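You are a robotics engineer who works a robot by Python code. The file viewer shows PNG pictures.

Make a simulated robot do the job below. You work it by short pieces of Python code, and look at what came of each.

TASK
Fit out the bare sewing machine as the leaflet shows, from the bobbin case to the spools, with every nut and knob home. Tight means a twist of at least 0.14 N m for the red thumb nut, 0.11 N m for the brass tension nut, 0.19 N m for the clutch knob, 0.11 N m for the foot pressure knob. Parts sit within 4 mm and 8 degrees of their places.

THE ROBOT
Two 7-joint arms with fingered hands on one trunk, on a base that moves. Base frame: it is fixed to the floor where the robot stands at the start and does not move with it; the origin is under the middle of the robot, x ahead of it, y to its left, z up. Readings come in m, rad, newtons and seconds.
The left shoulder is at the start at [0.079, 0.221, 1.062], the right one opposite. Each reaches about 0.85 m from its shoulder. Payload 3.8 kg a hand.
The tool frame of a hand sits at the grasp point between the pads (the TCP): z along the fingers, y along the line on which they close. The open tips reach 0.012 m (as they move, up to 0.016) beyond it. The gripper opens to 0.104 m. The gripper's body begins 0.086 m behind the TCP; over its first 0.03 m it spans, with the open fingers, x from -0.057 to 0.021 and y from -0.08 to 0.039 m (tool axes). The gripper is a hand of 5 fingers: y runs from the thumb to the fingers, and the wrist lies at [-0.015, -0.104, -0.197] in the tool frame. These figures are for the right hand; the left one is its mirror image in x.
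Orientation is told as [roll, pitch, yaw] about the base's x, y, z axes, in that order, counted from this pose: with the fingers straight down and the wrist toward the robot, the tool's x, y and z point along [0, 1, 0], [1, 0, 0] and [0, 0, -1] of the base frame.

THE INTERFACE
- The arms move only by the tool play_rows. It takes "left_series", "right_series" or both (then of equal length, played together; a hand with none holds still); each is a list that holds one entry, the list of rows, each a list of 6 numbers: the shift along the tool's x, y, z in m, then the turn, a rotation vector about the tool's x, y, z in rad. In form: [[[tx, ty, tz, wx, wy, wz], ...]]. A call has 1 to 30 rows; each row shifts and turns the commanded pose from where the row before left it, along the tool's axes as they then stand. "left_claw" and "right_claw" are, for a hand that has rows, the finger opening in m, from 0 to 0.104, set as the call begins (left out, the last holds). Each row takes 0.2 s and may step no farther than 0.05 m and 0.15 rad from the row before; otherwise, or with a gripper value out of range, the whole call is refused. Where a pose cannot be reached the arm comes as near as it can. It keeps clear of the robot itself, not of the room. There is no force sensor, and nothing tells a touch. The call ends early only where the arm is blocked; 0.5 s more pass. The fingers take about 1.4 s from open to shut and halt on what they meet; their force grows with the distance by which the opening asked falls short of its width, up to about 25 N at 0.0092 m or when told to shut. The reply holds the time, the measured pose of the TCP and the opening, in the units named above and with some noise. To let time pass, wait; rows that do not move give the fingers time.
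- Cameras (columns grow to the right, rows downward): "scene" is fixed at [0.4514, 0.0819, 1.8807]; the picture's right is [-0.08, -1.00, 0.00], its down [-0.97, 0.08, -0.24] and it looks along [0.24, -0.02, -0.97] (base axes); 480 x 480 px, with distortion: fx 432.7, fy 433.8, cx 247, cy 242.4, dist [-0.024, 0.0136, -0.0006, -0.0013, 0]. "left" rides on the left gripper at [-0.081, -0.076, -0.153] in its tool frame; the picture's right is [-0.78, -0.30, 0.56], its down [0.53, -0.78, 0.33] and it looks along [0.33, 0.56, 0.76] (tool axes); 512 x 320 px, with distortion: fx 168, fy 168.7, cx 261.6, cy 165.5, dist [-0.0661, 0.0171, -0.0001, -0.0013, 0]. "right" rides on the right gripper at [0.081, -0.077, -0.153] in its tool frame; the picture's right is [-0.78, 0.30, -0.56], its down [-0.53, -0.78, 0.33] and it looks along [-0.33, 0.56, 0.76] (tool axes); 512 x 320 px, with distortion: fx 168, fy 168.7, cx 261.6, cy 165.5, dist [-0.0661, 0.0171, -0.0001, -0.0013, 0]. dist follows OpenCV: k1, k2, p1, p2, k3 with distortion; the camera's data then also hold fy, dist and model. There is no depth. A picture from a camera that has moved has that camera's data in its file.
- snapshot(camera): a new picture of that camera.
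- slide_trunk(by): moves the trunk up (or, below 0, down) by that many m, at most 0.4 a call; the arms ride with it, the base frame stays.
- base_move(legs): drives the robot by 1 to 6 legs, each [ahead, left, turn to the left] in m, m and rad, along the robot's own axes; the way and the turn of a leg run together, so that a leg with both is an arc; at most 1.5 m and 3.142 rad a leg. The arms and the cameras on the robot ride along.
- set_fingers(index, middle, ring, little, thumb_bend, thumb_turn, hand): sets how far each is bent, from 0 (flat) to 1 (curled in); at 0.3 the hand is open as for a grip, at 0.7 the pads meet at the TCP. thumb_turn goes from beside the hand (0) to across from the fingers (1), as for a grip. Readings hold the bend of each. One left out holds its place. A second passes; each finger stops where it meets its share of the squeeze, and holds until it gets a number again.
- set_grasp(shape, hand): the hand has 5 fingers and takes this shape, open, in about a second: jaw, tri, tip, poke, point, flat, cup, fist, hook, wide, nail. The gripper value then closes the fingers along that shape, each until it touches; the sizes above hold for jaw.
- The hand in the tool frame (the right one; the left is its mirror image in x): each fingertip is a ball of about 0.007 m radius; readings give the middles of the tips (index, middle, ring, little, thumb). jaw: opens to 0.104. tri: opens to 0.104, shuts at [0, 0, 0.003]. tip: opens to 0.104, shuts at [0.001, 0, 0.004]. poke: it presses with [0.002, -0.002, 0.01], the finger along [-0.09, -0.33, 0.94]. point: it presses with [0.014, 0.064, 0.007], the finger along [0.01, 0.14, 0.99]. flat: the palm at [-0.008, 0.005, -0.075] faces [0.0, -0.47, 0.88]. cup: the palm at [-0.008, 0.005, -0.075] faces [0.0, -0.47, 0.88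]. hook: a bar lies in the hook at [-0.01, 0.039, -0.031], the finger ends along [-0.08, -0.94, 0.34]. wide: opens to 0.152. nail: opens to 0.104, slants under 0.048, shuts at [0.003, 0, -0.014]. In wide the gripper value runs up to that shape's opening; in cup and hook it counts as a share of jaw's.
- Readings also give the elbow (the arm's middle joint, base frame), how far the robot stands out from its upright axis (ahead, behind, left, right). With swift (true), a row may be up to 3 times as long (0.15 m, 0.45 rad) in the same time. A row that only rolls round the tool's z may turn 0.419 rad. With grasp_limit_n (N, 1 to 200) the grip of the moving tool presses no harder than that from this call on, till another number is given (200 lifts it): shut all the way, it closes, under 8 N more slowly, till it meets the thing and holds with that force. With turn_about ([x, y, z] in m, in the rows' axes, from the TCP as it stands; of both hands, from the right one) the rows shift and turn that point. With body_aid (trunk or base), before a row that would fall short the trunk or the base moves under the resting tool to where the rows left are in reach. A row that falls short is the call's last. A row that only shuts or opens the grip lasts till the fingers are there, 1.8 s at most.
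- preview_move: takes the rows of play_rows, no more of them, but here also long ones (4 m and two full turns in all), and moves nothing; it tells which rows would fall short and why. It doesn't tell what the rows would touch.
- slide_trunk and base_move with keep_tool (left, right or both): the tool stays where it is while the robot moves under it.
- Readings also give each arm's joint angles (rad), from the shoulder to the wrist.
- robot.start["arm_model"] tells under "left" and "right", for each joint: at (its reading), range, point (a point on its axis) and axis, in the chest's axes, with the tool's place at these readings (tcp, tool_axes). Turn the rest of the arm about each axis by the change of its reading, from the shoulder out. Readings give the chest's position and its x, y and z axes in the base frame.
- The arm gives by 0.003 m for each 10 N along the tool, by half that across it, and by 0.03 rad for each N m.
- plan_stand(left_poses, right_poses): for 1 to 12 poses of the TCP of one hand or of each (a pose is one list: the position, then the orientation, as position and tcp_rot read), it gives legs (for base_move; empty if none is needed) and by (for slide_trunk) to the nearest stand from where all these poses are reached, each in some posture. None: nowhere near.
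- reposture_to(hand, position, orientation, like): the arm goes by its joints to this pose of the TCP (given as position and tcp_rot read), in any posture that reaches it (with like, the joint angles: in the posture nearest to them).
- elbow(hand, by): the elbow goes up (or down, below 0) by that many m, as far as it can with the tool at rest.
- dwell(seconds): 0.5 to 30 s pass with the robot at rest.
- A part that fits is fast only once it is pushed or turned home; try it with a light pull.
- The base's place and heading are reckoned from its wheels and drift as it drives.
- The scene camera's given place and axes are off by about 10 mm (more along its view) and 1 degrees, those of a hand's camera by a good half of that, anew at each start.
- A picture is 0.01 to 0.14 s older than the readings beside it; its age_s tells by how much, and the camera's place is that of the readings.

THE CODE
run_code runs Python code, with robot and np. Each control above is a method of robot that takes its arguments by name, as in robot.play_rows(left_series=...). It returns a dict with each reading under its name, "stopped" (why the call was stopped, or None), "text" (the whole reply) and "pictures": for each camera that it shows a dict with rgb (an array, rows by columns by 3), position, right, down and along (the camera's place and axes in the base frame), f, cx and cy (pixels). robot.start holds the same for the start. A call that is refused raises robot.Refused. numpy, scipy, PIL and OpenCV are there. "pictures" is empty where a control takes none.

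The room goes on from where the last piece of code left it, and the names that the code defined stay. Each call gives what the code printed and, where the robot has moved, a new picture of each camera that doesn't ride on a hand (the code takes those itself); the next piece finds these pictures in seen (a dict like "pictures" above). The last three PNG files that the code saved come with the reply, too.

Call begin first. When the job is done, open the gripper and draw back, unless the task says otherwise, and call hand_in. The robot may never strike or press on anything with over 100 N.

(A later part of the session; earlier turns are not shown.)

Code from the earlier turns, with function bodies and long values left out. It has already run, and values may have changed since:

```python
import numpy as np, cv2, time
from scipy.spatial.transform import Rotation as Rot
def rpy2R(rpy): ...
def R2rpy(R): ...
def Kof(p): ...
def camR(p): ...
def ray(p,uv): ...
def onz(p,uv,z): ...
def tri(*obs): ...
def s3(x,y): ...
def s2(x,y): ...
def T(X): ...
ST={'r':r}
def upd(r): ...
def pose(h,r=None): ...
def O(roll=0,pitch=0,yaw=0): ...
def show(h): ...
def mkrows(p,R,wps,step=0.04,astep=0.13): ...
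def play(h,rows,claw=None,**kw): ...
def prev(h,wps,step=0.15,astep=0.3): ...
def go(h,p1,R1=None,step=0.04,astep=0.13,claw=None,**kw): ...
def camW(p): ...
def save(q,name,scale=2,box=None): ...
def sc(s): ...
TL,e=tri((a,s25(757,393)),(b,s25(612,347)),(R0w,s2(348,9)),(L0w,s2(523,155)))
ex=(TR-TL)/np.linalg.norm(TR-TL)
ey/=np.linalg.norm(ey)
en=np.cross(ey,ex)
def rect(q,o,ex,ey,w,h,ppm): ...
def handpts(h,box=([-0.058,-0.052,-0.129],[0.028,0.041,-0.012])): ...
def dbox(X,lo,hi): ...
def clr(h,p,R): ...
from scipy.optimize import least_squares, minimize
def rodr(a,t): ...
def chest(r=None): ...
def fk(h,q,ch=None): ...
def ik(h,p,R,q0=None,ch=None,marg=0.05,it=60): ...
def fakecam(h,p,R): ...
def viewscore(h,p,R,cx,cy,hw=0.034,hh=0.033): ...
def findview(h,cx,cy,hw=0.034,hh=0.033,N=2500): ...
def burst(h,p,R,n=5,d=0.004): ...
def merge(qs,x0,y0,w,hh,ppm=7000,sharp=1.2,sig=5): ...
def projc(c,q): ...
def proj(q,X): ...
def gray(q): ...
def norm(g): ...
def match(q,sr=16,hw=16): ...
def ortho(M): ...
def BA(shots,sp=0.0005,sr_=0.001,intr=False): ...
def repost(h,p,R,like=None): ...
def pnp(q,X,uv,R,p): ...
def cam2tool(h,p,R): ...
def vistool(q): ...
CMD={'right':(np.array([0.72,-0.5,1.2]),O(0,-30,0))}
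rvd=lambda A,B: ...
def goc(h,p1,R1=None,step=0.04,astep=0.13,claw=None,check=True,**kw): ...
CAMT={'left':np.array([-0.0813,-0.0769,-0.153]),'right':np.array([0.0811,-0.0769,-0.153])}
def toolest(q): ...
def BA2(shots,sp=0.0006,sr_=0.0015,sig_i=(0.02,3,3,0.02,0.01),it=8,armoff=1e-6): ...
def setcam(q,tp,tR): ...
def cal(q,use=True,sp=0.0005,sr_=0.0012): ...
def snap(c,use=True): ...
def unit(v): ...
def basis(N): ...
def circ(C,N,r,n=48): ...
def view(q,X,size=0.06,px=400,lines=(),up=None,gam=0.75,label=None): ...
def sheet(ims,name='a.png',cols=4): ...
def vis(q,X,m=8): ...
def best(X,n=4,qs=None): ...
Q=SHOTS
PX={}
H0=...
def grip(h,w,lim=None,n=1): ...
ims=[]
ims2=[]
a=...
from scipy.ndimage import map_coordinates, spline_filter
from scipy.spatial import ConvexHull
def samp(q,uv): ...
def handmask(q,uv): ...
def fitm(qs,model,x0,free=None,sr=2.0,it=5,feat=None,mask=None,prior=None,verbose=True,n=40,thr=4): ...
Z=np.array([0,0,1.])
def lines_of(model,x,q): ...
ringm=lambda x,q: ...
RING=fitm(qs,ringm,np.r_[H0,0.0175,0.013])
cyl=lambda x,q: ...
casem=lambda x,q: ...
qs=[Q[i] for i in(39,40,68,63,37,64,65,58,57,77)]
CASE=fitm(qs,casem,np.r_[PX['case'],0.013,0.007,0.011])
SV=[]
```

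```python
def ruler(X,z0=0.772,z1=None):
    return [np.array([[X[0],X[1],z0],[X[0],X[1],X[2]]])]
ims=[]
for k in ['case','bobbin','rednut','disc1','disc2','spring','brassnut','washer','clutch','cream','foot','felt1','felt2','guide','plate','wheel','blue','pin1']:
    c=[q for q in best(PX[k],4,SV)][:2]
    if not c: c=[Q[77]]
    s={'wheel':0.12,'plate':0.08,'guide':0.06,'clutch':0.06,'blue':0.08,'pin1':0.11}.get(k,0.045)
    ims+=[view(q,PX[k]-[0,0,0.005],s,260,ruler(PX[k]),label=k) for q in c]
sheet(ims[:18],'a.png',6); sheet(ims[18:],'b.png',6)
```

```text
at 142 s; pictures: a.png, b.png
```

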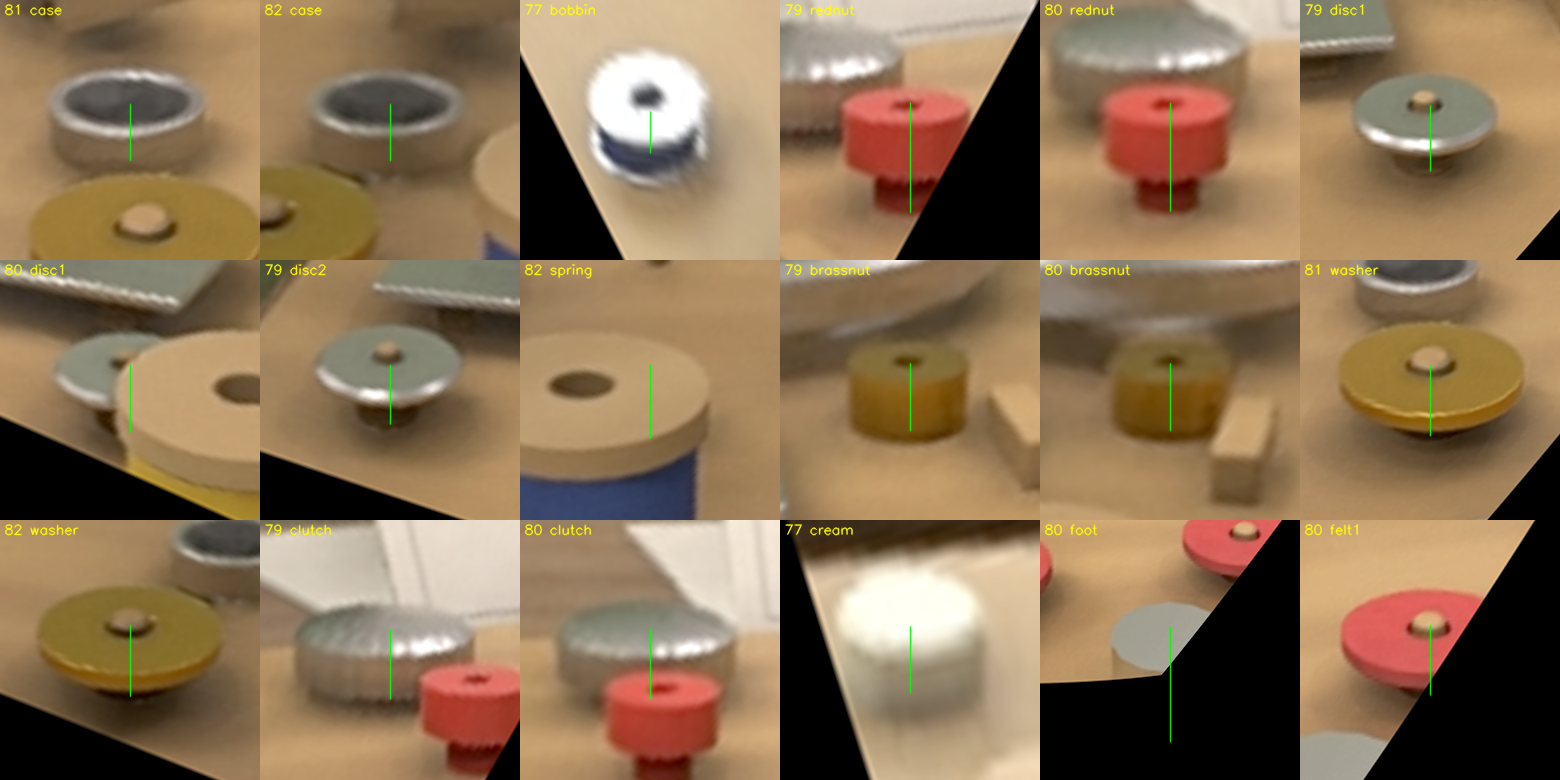

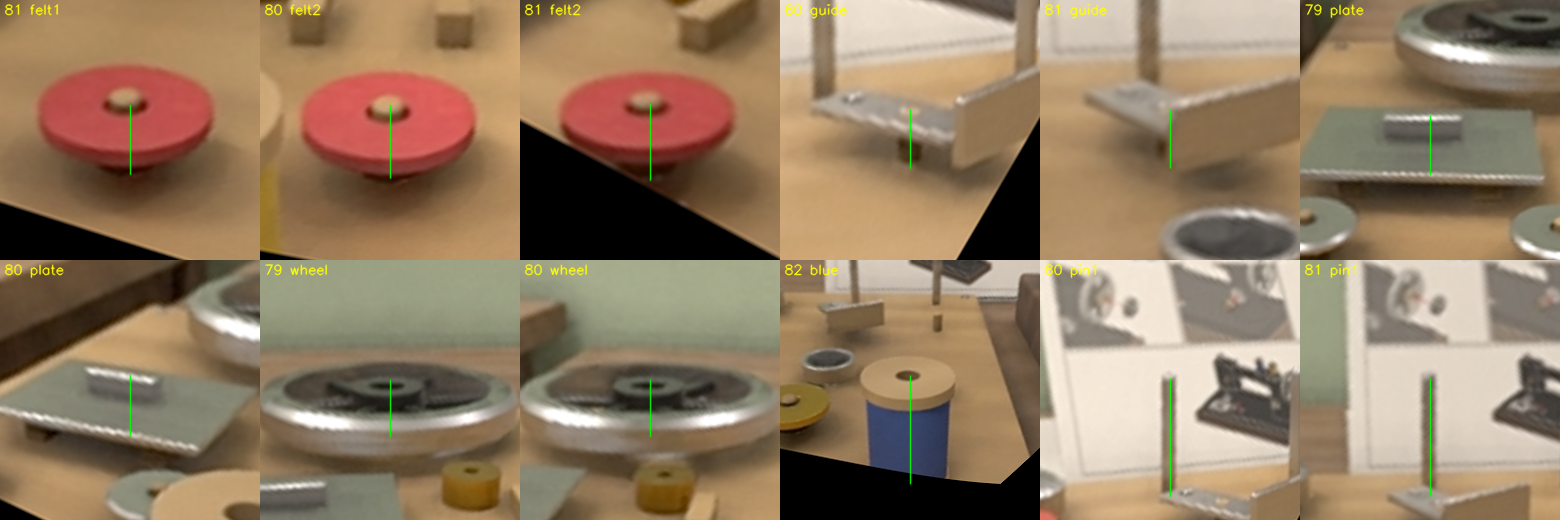

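```python
goc('left',np.array([0.72,-0.06,0.95]),O(0,-35,0))
WV=[]
for p,o in[([0.76,-0.17,0.89],(0,-22,-5)),([0.74,-0.18,0.88],(0,-25,-25)),([0.69,-0.20,0.86],(0,-30,0)),([0.72,-0.12,0.95],(0,-20,-10))]:
    try: goc('left',np.array(p),O(*o))
    except RuntimeError as e: print(p,o,str(e)[:300]); continue
    WV.append(snap('left')); print(WV[-1]['nm'],WV[-1].get('dx'))
def grid(q,c,size=0.09,px=720,step=0.01,gam=0.5,lines=()):
    ppm=px/size; e1=np.array([0,-1.,0]); e2=np.array([-1.,0,0]); o=np.array(c)-e1*size/2-e2*size/2
    im=rect(q,o,e1,e2,size+1e-9,size+1e-9,ppm); im=np.ascontiguousarray((255*(im/255.)**gam).astype(np.uint8))
    for n_ in np.arange(np.ceil((o[0]-size)/step),np.floor(o[0]/step)+1)*step:
        y=int(round((o[0]-n_)*ppm)); cv2.putText(im,'%.0f'%(n_*1e3),(2,y+4),0,0.4,(255,255,0),1,cv2.LINE_AA)
        for l_ in np.arange(np.ceil((o[1]-size)/step),np.floor(o[1]/step)+1)*step:
            x=int(round((o[1]-l_)*ppm)); cv2.drawMarker(im,(x,y),(0,255,0),cv2.MARKER_CROSS,5,1); cv2.putText(im,'%.0f'%(l_*1e3),(x-16,12),0,0.4,(255,255,0),1,cv2.LINE_AA)
    for L in lines: cv2.polylines(im,[np.round(np.c_[(L-o)@e1,(L-o)@e2]*ppm*16).astype(np.int32)],False,(0,255,255),1,cv2.LINE_AA,4)
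    cv2.putText(im,str(q['id']),(px-40,px-6),0,0.5,(255,255,0),1); return im
sheet([grid(q,[0.70,-0.2914,0.8165],0.09,520) for q in WV[:3]+[Q[63],Q[34],Q[31]]],'a.png',3)
save(WV[0],'b.png',2.5)
```

```text
0 None
19 [-0.0002  0.0002  0.0006 -0.0006 -0.0011  0.0002]
0 None
25 [-0.0003  0.0002  0.      0.0003  0.0001 -0.0004]
at 148 s; pictures: scene, a.png, b.png
```

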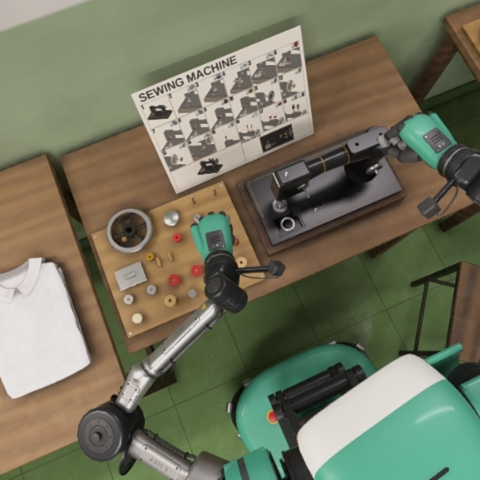

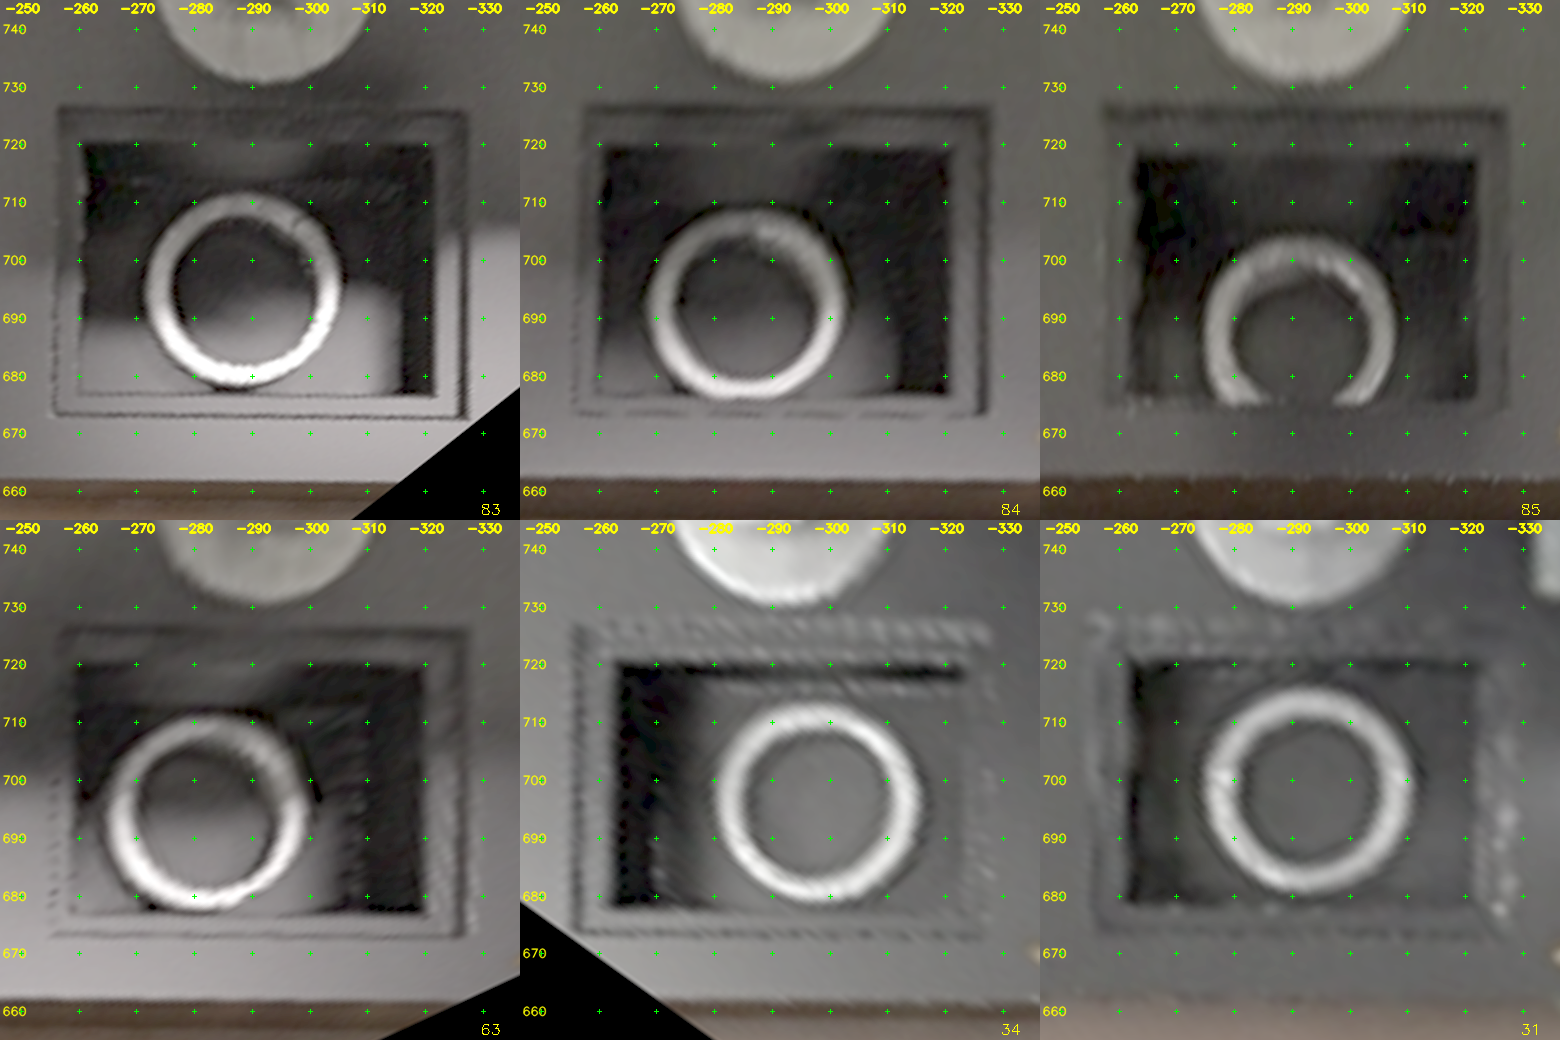

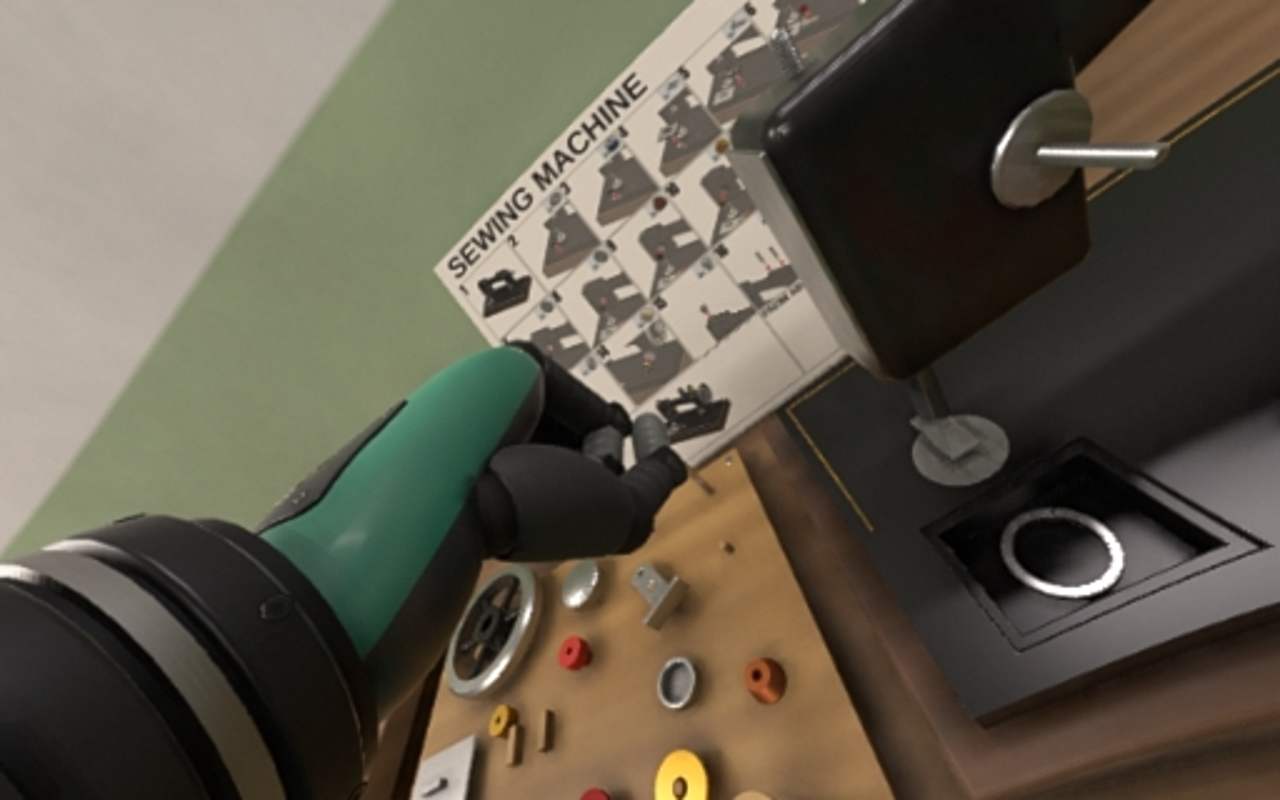

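```python
def gridp(q,c,e1,e2,size,px,step=0.01,gam=0.7,lines=(),org=None):
    ppm=px/size; c=np.array(c,float); o=c-e1*size/2-e2*size/2; org=c if org is None else np.array(org)
    im=rect(q,o,e1,e2,size+1e-9,size+1e-9,ppm); im=np.ascontiguousarray((255*(im/255.)**gam).astype(np.uint8))
    a0=(o-org)@e1; b0=(o-org)@e2
    for b_ in np.arange(np.ceil(b0/step),np.floor((b0+size)/step)+1)*step:
        y=int(round((b_-b0)*ppm)); cv2.putText(im,'%.0f'%(b_*1e3),(2,y+4),0,0.4,(255,255,0),1,cv2.LINE_AA)
        for a_ in np.arange(np.ceil(a0/step),np.floor((a0+size)/step)+1)*step:
            x=int(round((a_-a0)*ppm)); cv2.drawMarker(im,(x,y),(0,255,0),cv2.MARKER_CROSS,5,1); cv2.putText(im,'%.0f'%(a_*1e3),(x-10,12),0,0.4,(255,255,0),1,cv2.LINE_AA)
    for L in lines: cv2.polylines(im,[np.round(np.c_[(L-o)@e1,(L-o)@e2]*ppm*16).astype(np.int32)],False,(0,255,255),1,cv2.LINE_AA,4)
    cv2.putText(im,str(q['id']),(px-40,px-6),0,0.5,(255,255,0),1); return im
ims=[]
for i in(73,75):
    q=Q[i]; p,R=q['cmd']['left']; tips=np.array(q['rd']['left_fingertips'])
    print(R.T@(q['position']-p))
    ims.append(gridp(q,p+R@[0,0,-0.05],R[:,1],R[:,2],0.16,800,org=p,lines=[circ(p+R@t,R[:,0],0.007) for t in tips[[0,4]]]))
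sheet(ims,'a.png',2)
```

```text
[-0.248  -0.0203 -0.0892]
[-0.248  -0.0203 -0.0892]
at 148 s; pictures: a.png
```

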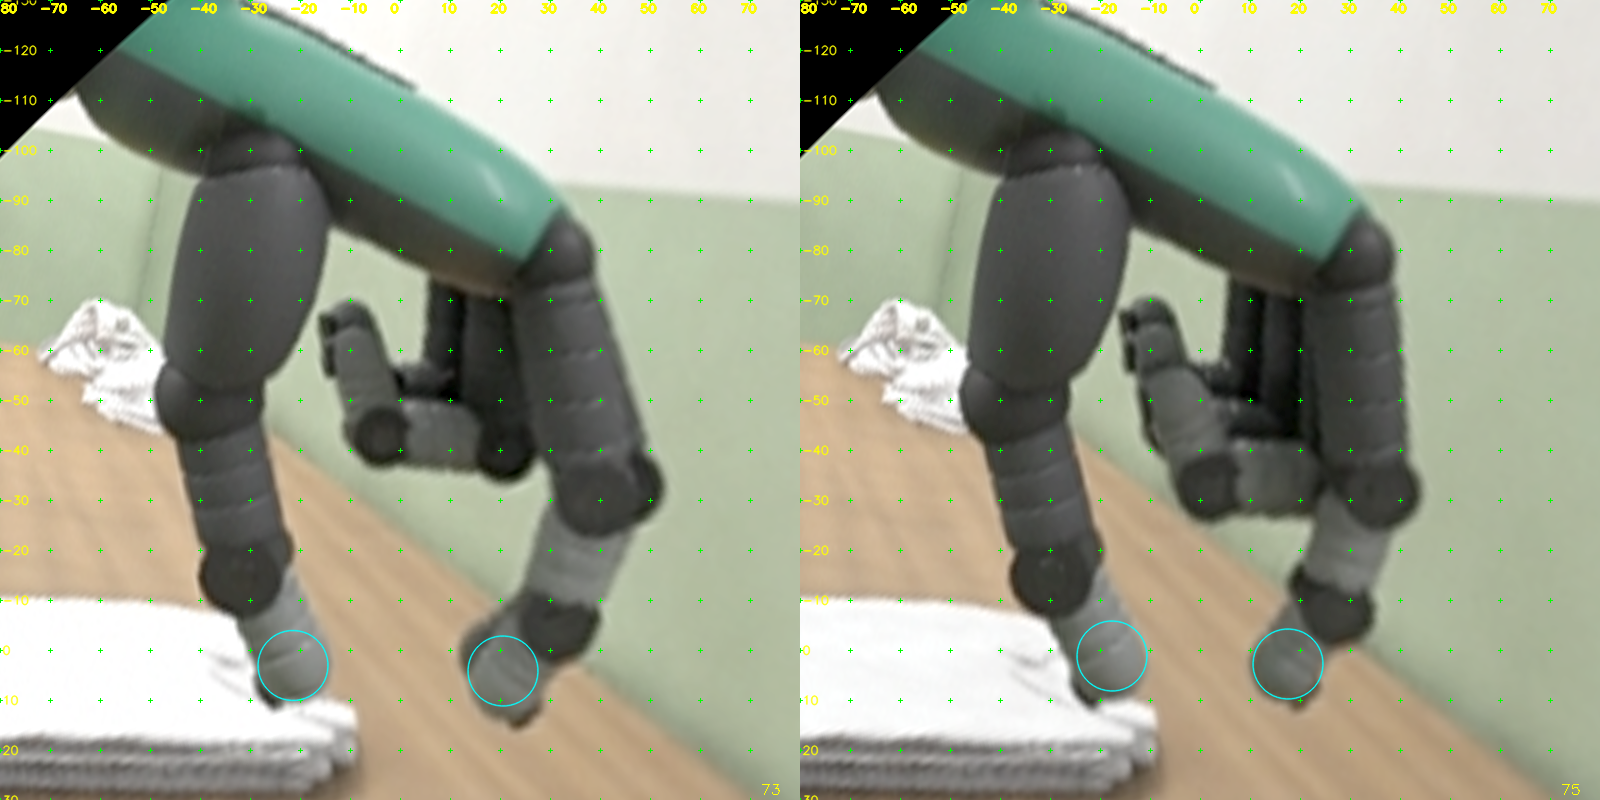

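```python
MY=np.radians(-0.5); RM=Rot.from_euler('z',MY).as_matrix()
def boxl(lo,hi):
    x0,y0,z0=lo;x1,y1,z1=hi
    return np.array([[x0,y0,z0],[x1,y0,z0],[x1,y1,z0],[x0,y1,z0],[x0,y0,z0],[x0,y0,z1],[x1,y0,z1],[x1,y0,z0],[x1,y0,z1],[x1,y1,z1],[x1,y1,z0],[x1,y1,z1],[x0,y1,z1],[x0,y1,z0],[x0,y1,z1],[x0,y0,z1]],float)
BOX={'head':([0.739,-0.352,0.878],[0.785,-0.277,0.984]),'top':([0.741,-0.549,0.965],[0.779,-0.453,0.992]),'bed':([0.661,-0.60,0.76],[0.862,-0.232,0.8165]),'plinth':([0.648,-0.613,0.76],[0.875,-0.219,0.797]),
 'board':([0.597,-0.187,0.76],[0.885,0.187,0.774]),'table':([0.565,-0.81,0.72],[1.15,0.2,0.76])}
CAP={'arm':([0.761,-0.35,0.957],[0.759,-0.54,0.957],0.023),'pillar':([0.759,-0.531,0.82],[0.759,-0.531,0.95],0.036),'tstud':([0.709,-0.336,0.929],[0.737,-0.336,0.929],0.0025),'tbase':([0.737,-0.336,0.929],[0.74,-0.336,0.929],0.013),
 'shaft':([0.758,-0.565,0.957],[0.758,-0.61,0.957],0.007),'dial':([0.712,-0.531,0.881],[0.73,-0.531,0.881],0.004),'bars':([0.755,-0.295,0.82],[0.755,-0.295,0.88],0.012),'hstud':([0.7615,-0.298,0.98],[0.7615,-0.298,0.992],0.003)}
def capl(a,b,r):
    a=np.array(a);b=np.array(b); return np.vstack([circ(a,b-a,r,16),circ(b,b-a,r,16)])
L=[boxl(*v) for k,v in BOX.items() if k in('head','top','bed','plinth')]+[capl(*v) for v in CAP.values()]
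sheet([view(q,[0.76,-0.4,0.9],0.45,750,L,gam=0.5) for q in(Q[34],Q[65],Q[66],Q[31])],'a.png',2)
```

```text
at 148 s; pictures: a.png
```

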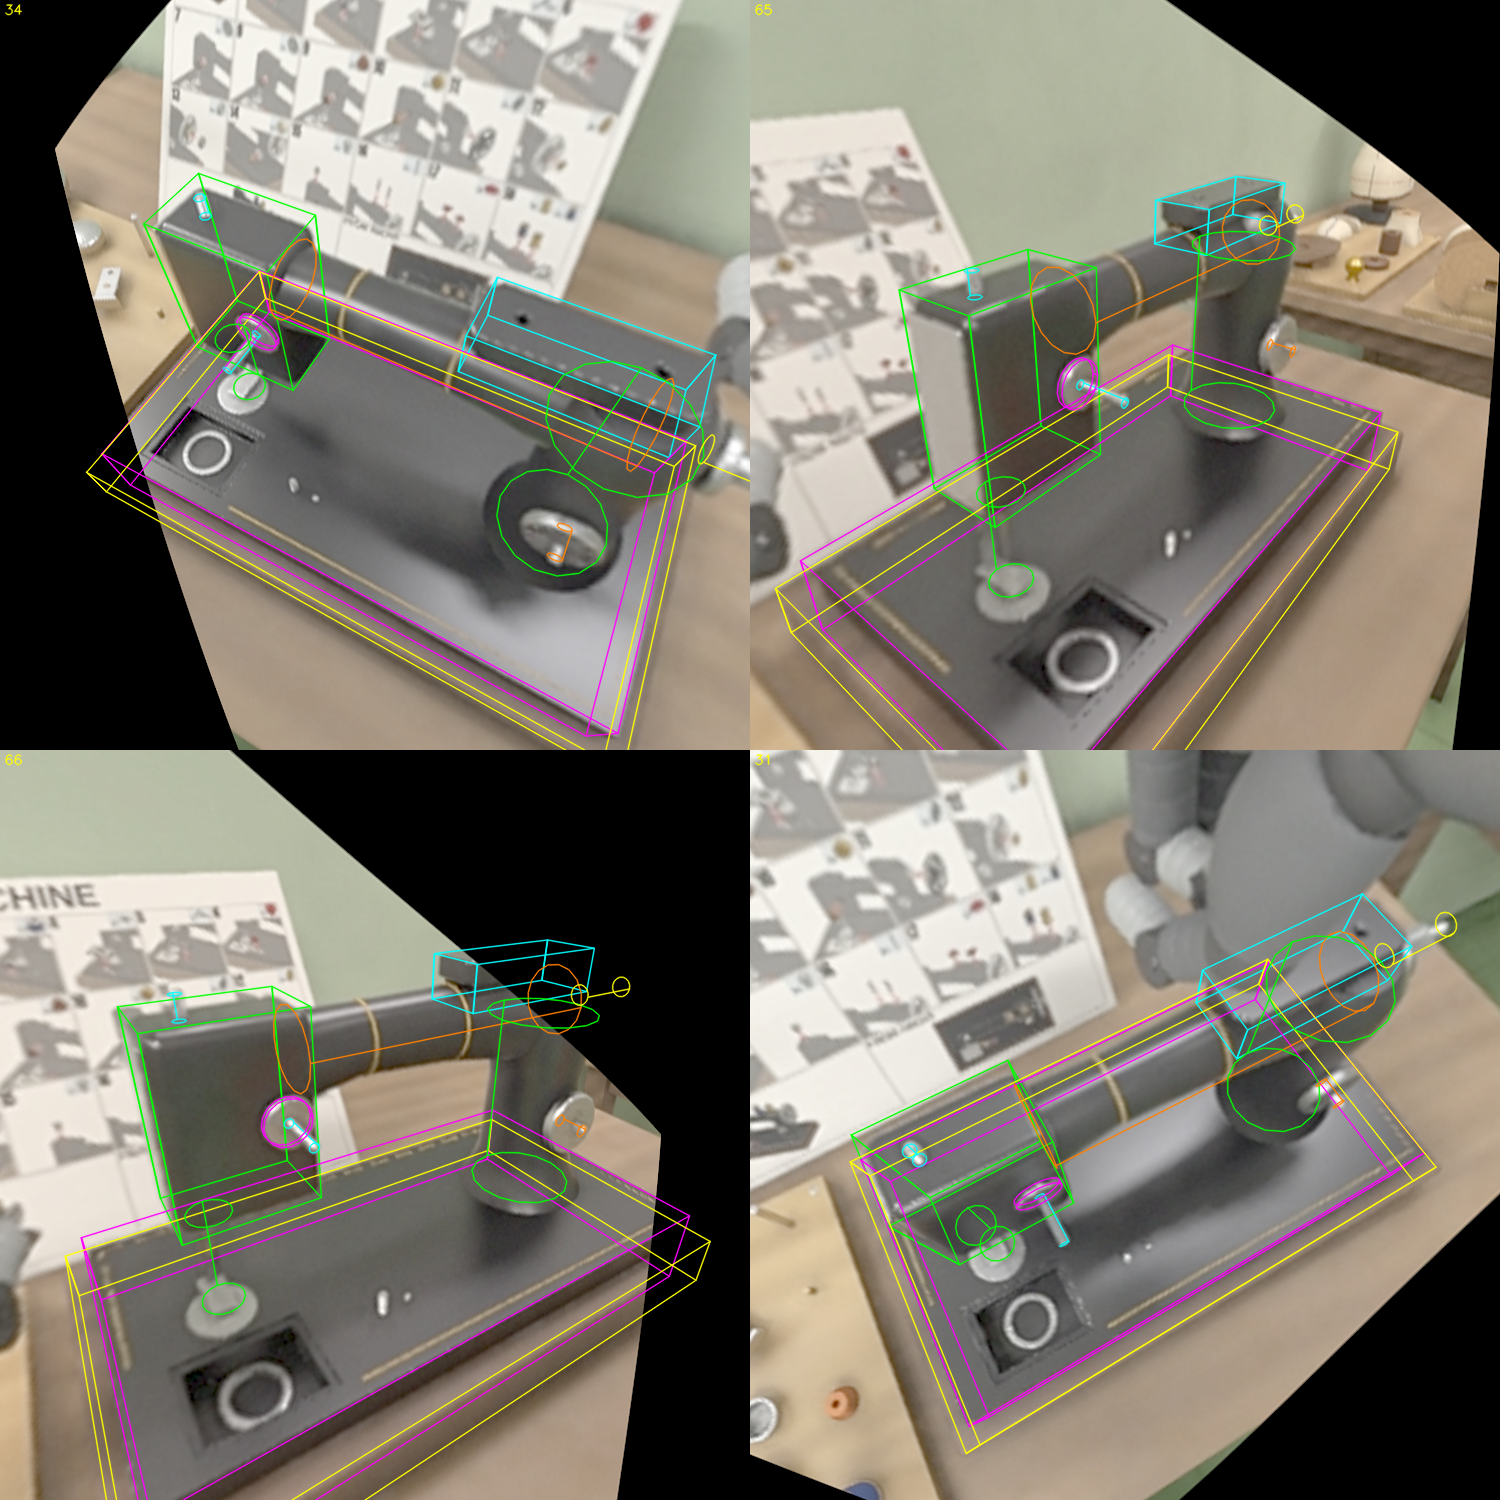

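```python
def chain(pts,step=0.006):
    out=[]
    for a,b in zip(pts[:-1],pts[1:]):
        a=np.array(a);b=np.array(b); n=max(1,int(np.ceil(np.linalg.norm(b[:3]-a[:3])/max(step,0.6*min(a[3],b[3])))))
        out+=[a+(b-a)*t for t in np.arange(n)/n]
    return out+[np.array(pts[-1])]
import functools
@functools.lru_cache(None)
def hand(h,shape,w):
    d=(w-0.026)/2; S=[];N=[]
    def add(name,L): S.extend(L); N.extend([name]*len(L))
    def ext(xm,xt,dz=0): return chain([(xm,0.031,-0.08+dz*0.5,0.009),((xm+xt)/2,0.042+0.5*d,-0.032+dz,0.009),(xt,0.031+0.9*d,-0.005+dz,0.0078),(xt,0.0205+d,0.004+dz,0.007)])
    def curl(x,dz): return chain([(x,0.028,-0.08+dz*0.5,0.009),(x,0.029,-0.036+dz,0.009),(x,0.002,-0.033+dz,0.008),(x,-0.006,-0.05+dz,0.007)])
    if shape=='fist':
        add('thumb',chain([(0.003,-0.028,-0.095,0.016),(0.008,-0.025,-0.07,0.016),(0.012,-0.02,-0.05,0.012),(0.018,-0.003,-0.022,0.009),(0.0195,0.018,-0.02,0.008)]))
        for x,dz in[(0.008,-0.002),(-0.01,0),(-0.027,-0.004),(-0.043,-0.01)]: add('fing',curl(x,dz))
    else:
        add('thumb',chain([(0.003,-0.028,-0.095,0.016),(0.002,-0.031-0.2*d,-0.072,0.016),(0.001,-0.038-0.45*d,-0.05,0.011),(0,-0.031-0.85*d,-0.015,0.009),(0,-0.0205-d,0.003,0.0078)]))
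        add('index',ext(0.011,{'tip':0.0,'tri':0.009,'jaw':0.006}[shape]))
        add('mid',curl(-0.009,0) if shape=='tip' else ext(-0.009,-0.009 if shape=='tri' else -0.011))
        add('ring',ext(-0.028,-0.028,-0.004) if shape=='jaw' else curl(-0.027,-0.004))
        add('little',ext(-0.046,-0.043,-0.016) if shape=='jaw' else curl(-0.044,-0.01))
    for x in(0.008,-0.01,-0.028,-0.044): add('palm',chain([(x,0.023,-0.085,0.014),(x,-0.01,-0.101,0.017),(x*0.8-0.003,-0.05,-0.118,0.02)]))
    add('wrist',chain([(-0.015,-0.062,-0.138,0.036),(-0.015,-0.104,-0.197,0.048)]))
    add('cam',[np.array((0.087,-0.085,-0.165,0.025))]+chain([(0.08,-0.09,-0.17,0.012),(0.0,-0.085,-0.165,0.012)]))
    S=np.array(S)
    if h=='left': S[:,0]*=-1
    return S,N
BZ=0.774
DIM={'case':(0.0135,0.783),'bobbin':(0.0105,0.784),'rednut':(0.011,0.792),'disc1':(0.012,0.787),'disc2':(0.012,0.787),'spring':(0.011,0.787),'brassnut':(0.01,0.785),'wheel':(0.06,0.80),'washer':(0.016,0.788),'clutch':(0.02,0.79),'cream':(0.013,0.787),'foot':(0.0105,0.8),
'pin1':(0.003,0.824),'pin2':(0.003,0.824),'felt1':(0.015,0.788),'felt2':(0.015,0.788),'blue':(0.015,0.815),'yellow':(0.015,0.815),'plate':(0.044,0.793),'guide':(0.034,0.797)}
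CYL={k:(PX[k][:2].copy(),v[0],0.76,v[1]) for k,v in DIM.items()}
def sdbox(X,lo,hi):
    d=np.maximum(np.array(lo)-X,X-np.array(hi)); return np.linalg.norm(np.maximum(d,0),axis=-1)+np.minimum(d.max(-1),0)
def sdcyl(X,a,b,r):
    a=np.array(a,float);b=np.array(b,float); L=np.linalg.norm(b-a); u=(b-a)/L; t=(X-a)@u; rr=np.linalg.norm(X-a-t[:,None]*u,axis=1)
    d=np.c_[rr-r,np.maximum(-t,t-L)]; return np.linalg.norm(np.maximum(d,0),axis=1)+np.minimum(d.max(1),0)
def envd(X,skip=()):
    D={k:sdbox(X,*v) for k,v in BOX.items() if k not in skip}
    D.update({k:sdcyl(X,*v) for k,v in CAP.items() if k not in skip})
    D.update({k:sdcyl(X,[*c,z0],[*c,z1],r) for k,(c,r,z0,z1) in CYL.items() if k not in skip})
    D['leaf']=sdbox(np.stack([(X-TL)@ex,(X-TL)@ey,(X-TL)@en],-1),[0,0,-0.1],[0.425,0.3,0.003])
    return D
def spheres(h,p,R,shape,w,q=None):
    S,N=hand(h,shape,round(w,3)); X=np.array(p)+S[:,:3]@R.T; rad=S[:,3]; N=list(N)
    if q is not None:
        pts=fk(h,q)[2]; F=np.array(chain([(*pts[5],0.04),(*(0.3*pts[5]+0.7*pts[3]),0.04),(*pts[3],0.065)])); X=np.vstack([X,F[:,:3]]); rad=np.r_[rad,F[:,3]]; N+=['arm']*len(F)
    return X,rad,N
def clear(h,p,R,shape='tip',w=0.03,skip=(),q=None,k=3):
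    X,rad,N=spheres(h,p,R,shape,w,q); D=envd(X,skip)
    L=sorted((round(float((d-rad).min()*1e3),1),o,N[(d-rad).argmin()]) for o,d in D.items()); return L[:k]
def hh(pl,Rl,sl,pr,Rr,sr,ql=None,qr=None,wl=0.03,wr=0.03):
    X,a,N=spheres('left',pl,Rl,sl,wl,ql); Y,b,M=spheres('right',pr,Rr,sr,wr,qr); D=np.linalg.norm(X[:,None]-Y[None],axis=2)-a[:,None]-b[None]; i,j=np.unravel_index(D.argmin(),D.shape); return round(D.min()*1e3,1),N[i],M[j]
def OT(yaw,tilt=0,nod=0):
    "tool down, yawed; then tilted about its y (closing axis), then about its x"
    return O(0,0,yaw)@Rot.from_rotvec([0,np.radians(tilt),0]).as_matrix()@Rot.from_rotvec([np.radians(nod),0,0]).as_matrix()
for h,yaw,tilt in[('left',-58,0),('left',-58,15),('left',-58,25),('left',-60,30),('left',-90,30),('right',58,-25)]:
    R=OT(yaw,tilt); p=np.array([0.6999,-0.2914,0.811])-R@[0,0,0.0035]; q,e=ik(h,p,R,marg=0.1)
    p2=np.array([0.736,-0.0983,0.783])-R@[0,0,0.0035]; q2,e2=ik(h,p2,R,marg=0.1)
    print(h,yaw,tilt,R[:,2],clear(h,p,R,skip=('bed','plinth'),q=q),q.round(2),round(e,4),'| pick',clear(h,p2,R,w=0.04,skip=('case',),q=q2),round(e2,4))
```

```text
left -58 0 [ 0.  0. -1.] [(-24.4, 'head', 'palm'), (-17.6, 'bars', 'little'), (19.6, 'tbase', 'palm')] [ 1.57  0.32 -1.41  1.48  1.25 -0.99  0.14] 0.0 | pick [(1.5, 'board', 'index'), (14.9, 'washer', 'thumb'), (15.5, 'table', 'index')] 0.0001
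left -58 15 [ 0.2195  0.1372 -0.9659] [(-7.8, 'head', 'little'), (-5.5, 'bars', 'little'), (15.5, 'tbase', 'palm')] [ 1.6   0.31 -1.47  1.61  0.94 -1.05  0.29] 0.0 | pick [(1.5, 'board', 'index'), (12.6, 'washer', 'thumb'), (15.5, 'table', 'index')] 0.0002
left -58 25 [ 0.3584  0.224  -0.9063] [(-0.6, 'head', 'little'), (5.1, 'bars', 'little'), (16.1, 'tbase', 'palm')] [ 1.61  0.28 -1.53  1.67  0.74 -1.12  0.37] 0.0 | pick [(1.5, 'board', 'index'), (10.2, 'washer', 'thumb'), (15.5, 'table', 'index')] 0.0
left -60 30 [ 0.433  0.25  -0.866] [(4.2, 'head', 'little'), (11.6, 'bars', 'little'), (12.7, 'tstud', 'palm')] [ 1.61  0.28 -1.56  1.7   0.66 -1.13  0.37] 0.0 | pick [(1.6, 'board', 'index'), (10.1, 'washer', 'thumb'), (13.8, 'spring', 'index')] 0.0
left -90 30 [ 0.5    0.    -0.866] [(16.6, 'tstud', 'palm'), (16.7, 'head', 'little'), (20.3, 'bars', 'little')] [ 1.7   0.42 -1.64  1.68  1.14 -0.71 -0.32] 0.0 | pick [(1.2, 'spring', 'index'), (1.6, 'board', 'index'), (15.6, 'table', 'index')] 0.0
right 58 -25 [ 0.3584 -0.224  -0.9063] [(-0.6, 'head', 'little'), (8.7, 'bars', 'little'), (21.4, 'tstud', 'palm')] [ 1.87  0.86 -1.82  2.    0.92 -0.81  0.28] 0.0 | pick [(1.5, 'board', 'index'), (8.3, 'spring', 'thumb'), (14.2, 'guide', 'index')] 0.0001
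at 148 s; pictures: none, as the robot has not moved
```

```python
HK=np.array([0.6999,-0.2914,0.804])
def welld(X):
    Y=(X-HK*[1,1,0])@RM; d=Y[:,2]-0.804
    for a,b,z in[(0.022,0.031,0.8145),(0.0267,0.0355,0.8165)]:
        hd=np.minimum(a-np.abs(Y[:,0]),b-np.abs(Y[:,1])); vd=Y[:,2]-z
        d=np.minimum(d,np.hypot(np.maximum(hd,0),np.maximum(vd,0))+np.minimum(np.maximum(hd,vd),0))
    return d
def lowest(h,R,w,shape='tip'):
    for z in np.arange(0.83,0.805,-0.0005):
        p=np.array([*HK[:2],z])-R@[0,0,0.0035]; X,rad,N=spheres(h,p,R,shape,w); d=welld(X)-rad
        if d.min()<0: return round(z+0.0005,4),N[d.argmin()]
for h,sg in(('left',1),('right',-1)):
  for yaw in(-50,-58,-66,-74,-82,-90,-110,-120):
    for tilt in(30,40):
        R=OT(sg*yaw,sg*tilt); z=lowest(h,R,0.029); p=np.array([*HK[:2],z[0]])-R@[0,0,0.0035]
        print(h,sg*yaw,tilt,z,lowest(h,R,0.023),clear(h,p,R,skip=('bed','plinth'),k=1))
```

```text
left -50 30 (np.float64(0.8175), 'thumb') (np.float64(0.816), 'thumb') [(1.2, 'head', 'little')]
left -50 40 (np.float64(0.818), 'thumb') (np.float64(0.817), 'thumb') [(6.6, 'tstud', 'palm')]
left -58 30 (np.float64(0.8155), 'index') (np.float64(0.8145), 'index') [(3.4, 'head', 'little')]
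left -58 40 (np.float64(0.8165), 'index') (np.float64(0.8155), 'index') [(10.7, 'tstud', 'palm')]
left -66 30 (np.float64(0.8165), 'index') (np.float64(0.815), 'index') [(6.1, 'head', 'little')]
left -66 40 (np.float64(0.8175), 'index') (np.float64(0.816), 'index') [(13.9, 'tstud', 'palm')]
left -74 30 (np.float64(0.817), 'index') (np.float64(0.8155), 'index') [(9.3, 'head', 'little')]
left -74 40 (np.float64(0.8175), 'index') (np.float64(0.816), 'index') [(17.9, 'tstud', 'palm')]
left -82 30 (np.float64(0.817), 'index') (np.float64(0.816), 'index') [(11.4, 'tstud', 'palm')]
left -82 40 (np.float64(0.818), 'index') (np.float64(0.8165), 'index') [(21.9, 'tstud', 'palm')]
left -90 30 (np.float64(0.8175), 'index') (np.float64(0.8155), 'index') [(13.3, 'tstud', 'palm')]
left -90 40 (np.float64(0.818), 'index') (np.float64(0.8165), 'index') [(26.1, 'tstud', 'palm')]
left -110 30 (np.float64(0.816), 'index') (np.float64(0.814), 'index') [(17.8, 'head', 'little')]
left -110 40 (np.float64(0.816), 'index') (np.float64(0.8145), 'index') [(28.2, 'head', 'little')]
left -120 30 (np.float64(0.8155), 'index') (np.float64(0.8145), 'index') [(19.2, 'head', 'little')]
left -120 40 (np.float64(0.8165), 'index') (np.float64(0.8155), 'index') [(28.8, 'head', 'little')]
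right 50 30 (np.float64(0.817), 'thumb') (np.float64(0.8155), 'thumb') [(1.2, 'head', 'little')]
right 50 40 (np.float64(0.818), 'thumb') (np.float64(0.8165), 'thumb') [(11.1, 'head', 'little')]
right 58 30 (np.float64(0.8155), 'index') (np.float64(0.8145), 'index') [(3.8, 'head', 'little')]
right 58 40 (np.float64(0.8165), 'index') (np.float64(0.8155), 'index') [(15.0, 'head', 'little')]
right 66 30 (np.float64(0.8165), 'index') (np.float64(0.815), 'index') [(7.5, 'head', 'little')]
right 66 40 (np.float64(0.8175), 'index') (np.float64(0.816), 'index') [(19.0, 'head', 'little')]
right 74 30 (np.float64(0.817), 'index') (np.float64(0.8155), 'index') [(11.2, 'head', 'little')]
right 74 40 (np.float64(0.8175), 'index') (np.float64(0.8165), 'index') [(22.6, 'head', 'little')]
right 82 30 (np.float64(0.8175), 'index') (np.float64(0.816), 'index') [(14.2, 'head', 'little')]
right 82 40 (np.float64(0.818), 'index') (np.float64(0.8165), 'index') [(25.5, 'head', 'little')]
right 90 30 (np.float64(0.8175), 'index') (np.float64(0.8155), 'index') [(14.4, 'tstud', 'palm')]
right 90 40 (np.float64(0.818), 'index') (np.float64(0.816), 'index') [(27.3, 'head', 'little')]
right 110 30 (np.float64(0.8155), 'index') (np.float64(0.8135), 'index') [(-0.0, 'tstud', 'palm')]
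right 110 40 (np.float64(0.816), 'index') (np.float64(0.814), 'index') [(18.8, 'tstud', 'palm')]
right 120 30 (np.float64(0.8155), 'index') (np.float64(0.8145), 'index') [(-7.4, 'tstud', 'palm')]
right 120 40 (np.float64(0.8165), 'index') (np.float64(0.8155), 'index') [(10.5, 'tstud', 'palm')]
at 148 s; pictures: none, as the robot has not moved
```

```python
def shp(h): 
    s=ST['r'][h+'_shape']; return s if s in('tip','tri','jaw','fist') else 'jaw'
def wid(h): return 0.03 if shp(h)=='fist' else ST['r'][h+'_grip_width']
def oth(h): return 'left' if h=='right' else 'right'
def jq(h): return np.array(ST['r'][h+'_joint angles'])
def pathcheck(h,wps,skip=(),start=None,w=None,q=None):
    p,R=start or CMD[h]; q=jq(h) if q is None else q; worst=(1e9,); wh=(1e9,); emax=0; o=oth(h); w=wid(h) if w is None else w
    Y,b,M=spheres(o,*CMD[o],shp(o),wid(o),jq(o))
    for p1,R1 in wps:
        p1=np.array(p1); R1=R if R1 is None else R1; rv=Rot.from_matrix(R.T@R1).as_rotvec(); n=max(1,int(np.ceil(max(np.linalg.norm(p1-p)/0.015,np.linalg.norm(rv)/0.1))))
        for i in range(1,n+1):
            pp=p+(p1-p)*i/n; RR=R@Rot.from_rotvec(rv*i/n).as_matrix(); q,e=ik(h,pp,RR,q,marg=0.0,it=15); emax=max(emax,e)
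            X,a,N=spheres(h,pp,RR,shp(h),w,q)
            for k,d in envd(X,skip).items():
                j=(d-a).argmin(); worst=min(worst,(round(float((d-a)[j])*1e3,1),k,N[j]))
            D=np.linalg.norm(X[:,None]-Y[None],axis=2)-a[:,None]-b[None]; i_,j_=np.unravel_index(D.argmin(),D.shape); wh=min(wh,(round(float(D.min())*1e3,1),N[i_],M[j_]))
        p,R=p1,R1
    return worst,wh,round(float(emax),4)
def mv(h,*wps,skip=(),minc=8,step=0.04,astep=0.13,claw=None,quiet=False,**kw):
    wps=[(np.array(w[0],float),w[1]) if len(w)==2 else (np.array(w,float),None) for w in wps]
    c,ch,e=pathcheck(h,wps,skip,w=None if claw is None else max(claw,wid(h)))
    if c[0]<minc or ch[0]<10: raise RuntimeError('clearance %s %s'%(c,ch))
    p,R=CMD[h]; rows=mkrows(p,R,wps,step,astep)
    pr=mkrows(p,R,wps,max(step,0.05),max(astep,0.15))
    if len(pr)>30: pr=mkrows(p,R,wps,0.15,0.4)
    t=robot.preview_move(**{h+'_series':[pr]})['text']
    if not t.startswith('every row'): raise RuntimeError(t[:600])
    r=play(h,rows,claw,**kw)
    for p1,R1 in wps: p=p1; R=R if R1 is None else R1
    CMD[h]=(p,R); p2,R2=pose(h)
    if np.linalg.norm(p2-p)>0.004 or np.linalg.norm(rvd(R2,R))>0.02: print('OFF',(p2-p),rvd(R2,R)); print(r['text'][:300])
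    if not quiet: print('mv',h,c,ch)
    return r
def findobs(h,X,dirp,other=None,N=1500,wdir=1.5,skip=(),minc=18,seed=0,x0=None,maxres=2200):
    """dirp: preferred direction from X to the camera"""
    rg=np.random.default_rng(seed); X=np.array(X,float); dirp=unit(dirp); o=oth(h); sg=1 if h=='left' else -1
    others=other or [(*CMD[o],shp(o),wid(o),jq(o))]; OS=[spheres(o,*t) for t in others]; Y=np.vstack([t[0] for t in OS]); b=np.concatenate([t[1] for t in OS]); q0=jq(h); ch=chest()
    dummy=dict(cam=h)
    def f(x,thr):
        R=O(*x[3:]); p=x[:3]-R@CAMT[h]; c=setcam(dummy,p,R)
        if not vis(c,X,30): return -9
        v=x[:3]-X; D=np.linalg.norm(v); cosa=-(v@c['along'])/D; res=min(maxres,168/D/cosa**1.2)
        s=np.log(res)-wdir*np.arccos(np.clip(v@dirp/D,-1,1))**2*2-0.1*(np.linalg.norm(rvd(R,CMD[h][1]))**2)
        if s<=thr: return -9
        L=X+v*np.linspace(0.025/D,1,16)[:,None]
        if (np.linalg.norm(L[:,None]-Y[None],axis=2)-b).min()<0.004: return -9
        if min(d.min() for d in envd(L,skip).values())<0.003: return -9
        S,a,_=spheres(h,p,R,'fist',0.03)
        if min((d-a).min() for d in envd(S).values())<minc/1e3: return -9
        q,e=ik(h,p,R,q0,ch,marg=0.15,it=25)
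        if e>1e-3 or q[3]<0.5: return -9
        S,a,_=spheres(h,p,R,'fist',0.03,q)
        if min((d-a).min() for d in envd(S).values())<minc/1e3: return -9
        if (np.linalg.norm(S[:,None]-Y[None],axis=2)-a[:,None]-b).min()<0.03: return -9
        return s
    bs,bx=-8,None
    for k in range(N*3):
        if bx is None or k<N:
            x=np.r_[X+unit(dirp+rg.normal(0,0.3,3))*rg.uniform(0.1,0.25),rg.uniform(-45,45),rg.uniform(-85,15),rg.uniform(-80,80)]
        else: x=bx+rg.normal(0,1,6)*np.array([.008,.008,.008,5,5,5])*rg.choice([0.3,1,2])
        s=f(x,bs)
        if s>bs: bs,bx=s,x
    if bx is None: return None
    R=O(*bx[3:]); p=bx[:3]-R@CAMT[h]; c=setcam(dummy,p,R); v=bx[:3]-X
    print('obs',p,bx[3:].round(0),'D %.3f'%np.linalg.norm(v),'dir',unit(v).round(2),'uv',proj(c,X).round(0)); return p,R
RC=OT(-62,36); TIPZ=np.array([0,0,0.0033])
pc=np.array([CASE[0],CASE[1],0.7838])-RC@TIPZ; pw=np.array([*HK[:2],0.8155])-RC@TIPZ
print(clear('left',pc,RC,w=0.04,skip=('case',)),clear('left',pw,RC,skip=('bed','plinth')))
t0=time.time()
ob1=findobs('right',CASE[:3],[-0.3,-0.9,0.45],[(pc,RC,'tip',0.04,ik('left',pc,RC)[0])],skip=('case',))
ob2=findobs('right',HK+[0,0,0.005],[-0.5,-0.5,0.8],[(pw,RC,'tip',0.03,ik('left',pw,RC)[0])],skip=('bed',))
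print(time.time()-t0)
```

```text
[(2.2, 'board', 'index'), (9.8, 'washer', 'thumb'), (10.7, 'spring', 'index')] [(10.3, 'tstud', 'palm'), (10.6, 'head', 'little'), (19.4, 'bars', 'little')]
obs [ 0.6861 -0.4956  0.848 ] [-19. -18.   1.] D 0.197 dir [-0.64 -0.41  0.65] uv [31. 31.]
4.374361038208008
at 148 s; pictures: none, as the robot has not moved
```

```python
upd(robot.set_grasp(shape='tip',hand='left')); grip('left',0.040)
mv('left',(pc+[0,0,0.09],RC)); mv('left',pc+[0,0,0.02]); show('left')
def tipsW(q,h=None):
    h=h or q['cam']; p,R=(q['vp'],q['vR']) if h==q['cam'] else q['cmd'][h]
    return p+np.array(q['rd'][h+'_fingertips'])@R.T
def ball(q,C,r): return circ(C,C-q['position'],r,24)
a=snap('left'); print(a['nm'],a['vp']-CMD['left'][0],ST['r']['left_fingertips'])
CASE[3]=0.0135; CASE[4]=0.0088
t=tipsW(a)
sheet([view(a,CASE[:3]+[0,0,0.01],0.09,700,lines_of(casem,CASE,a)+[ball(a,t[0],0.007),ball(a,t[4],0.0075)])],'a.png',1); save(a,'b.png',2.5)
```

```text
mv left (73.7, 'guide', 'index') (235.8, 'cam', 'cam')
mv left (17.0, 'case', 'index') (337.7, 'wrist', 'cam')
left p [ 0.7346 -0.0989  0.8057] rpy [ 35.7   0.1 -62.2] w 0.0385 q [ 1.52  0.85 -1.49  1.94  0.68 -0.88  0.06] t 153.5
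0 [-0.0005 -0.0002 -0.0009] [[-0.0005, 0.0266, 0.0044], [0.0081, -0.0038, -0.047], [0.025, -0.0065, -0.0554], [0.037, -0.0078, -0.0616], [-0.0004, -0.0288, 0.0028]]
at 154 s; pictures: scene, a.png, b.png
```

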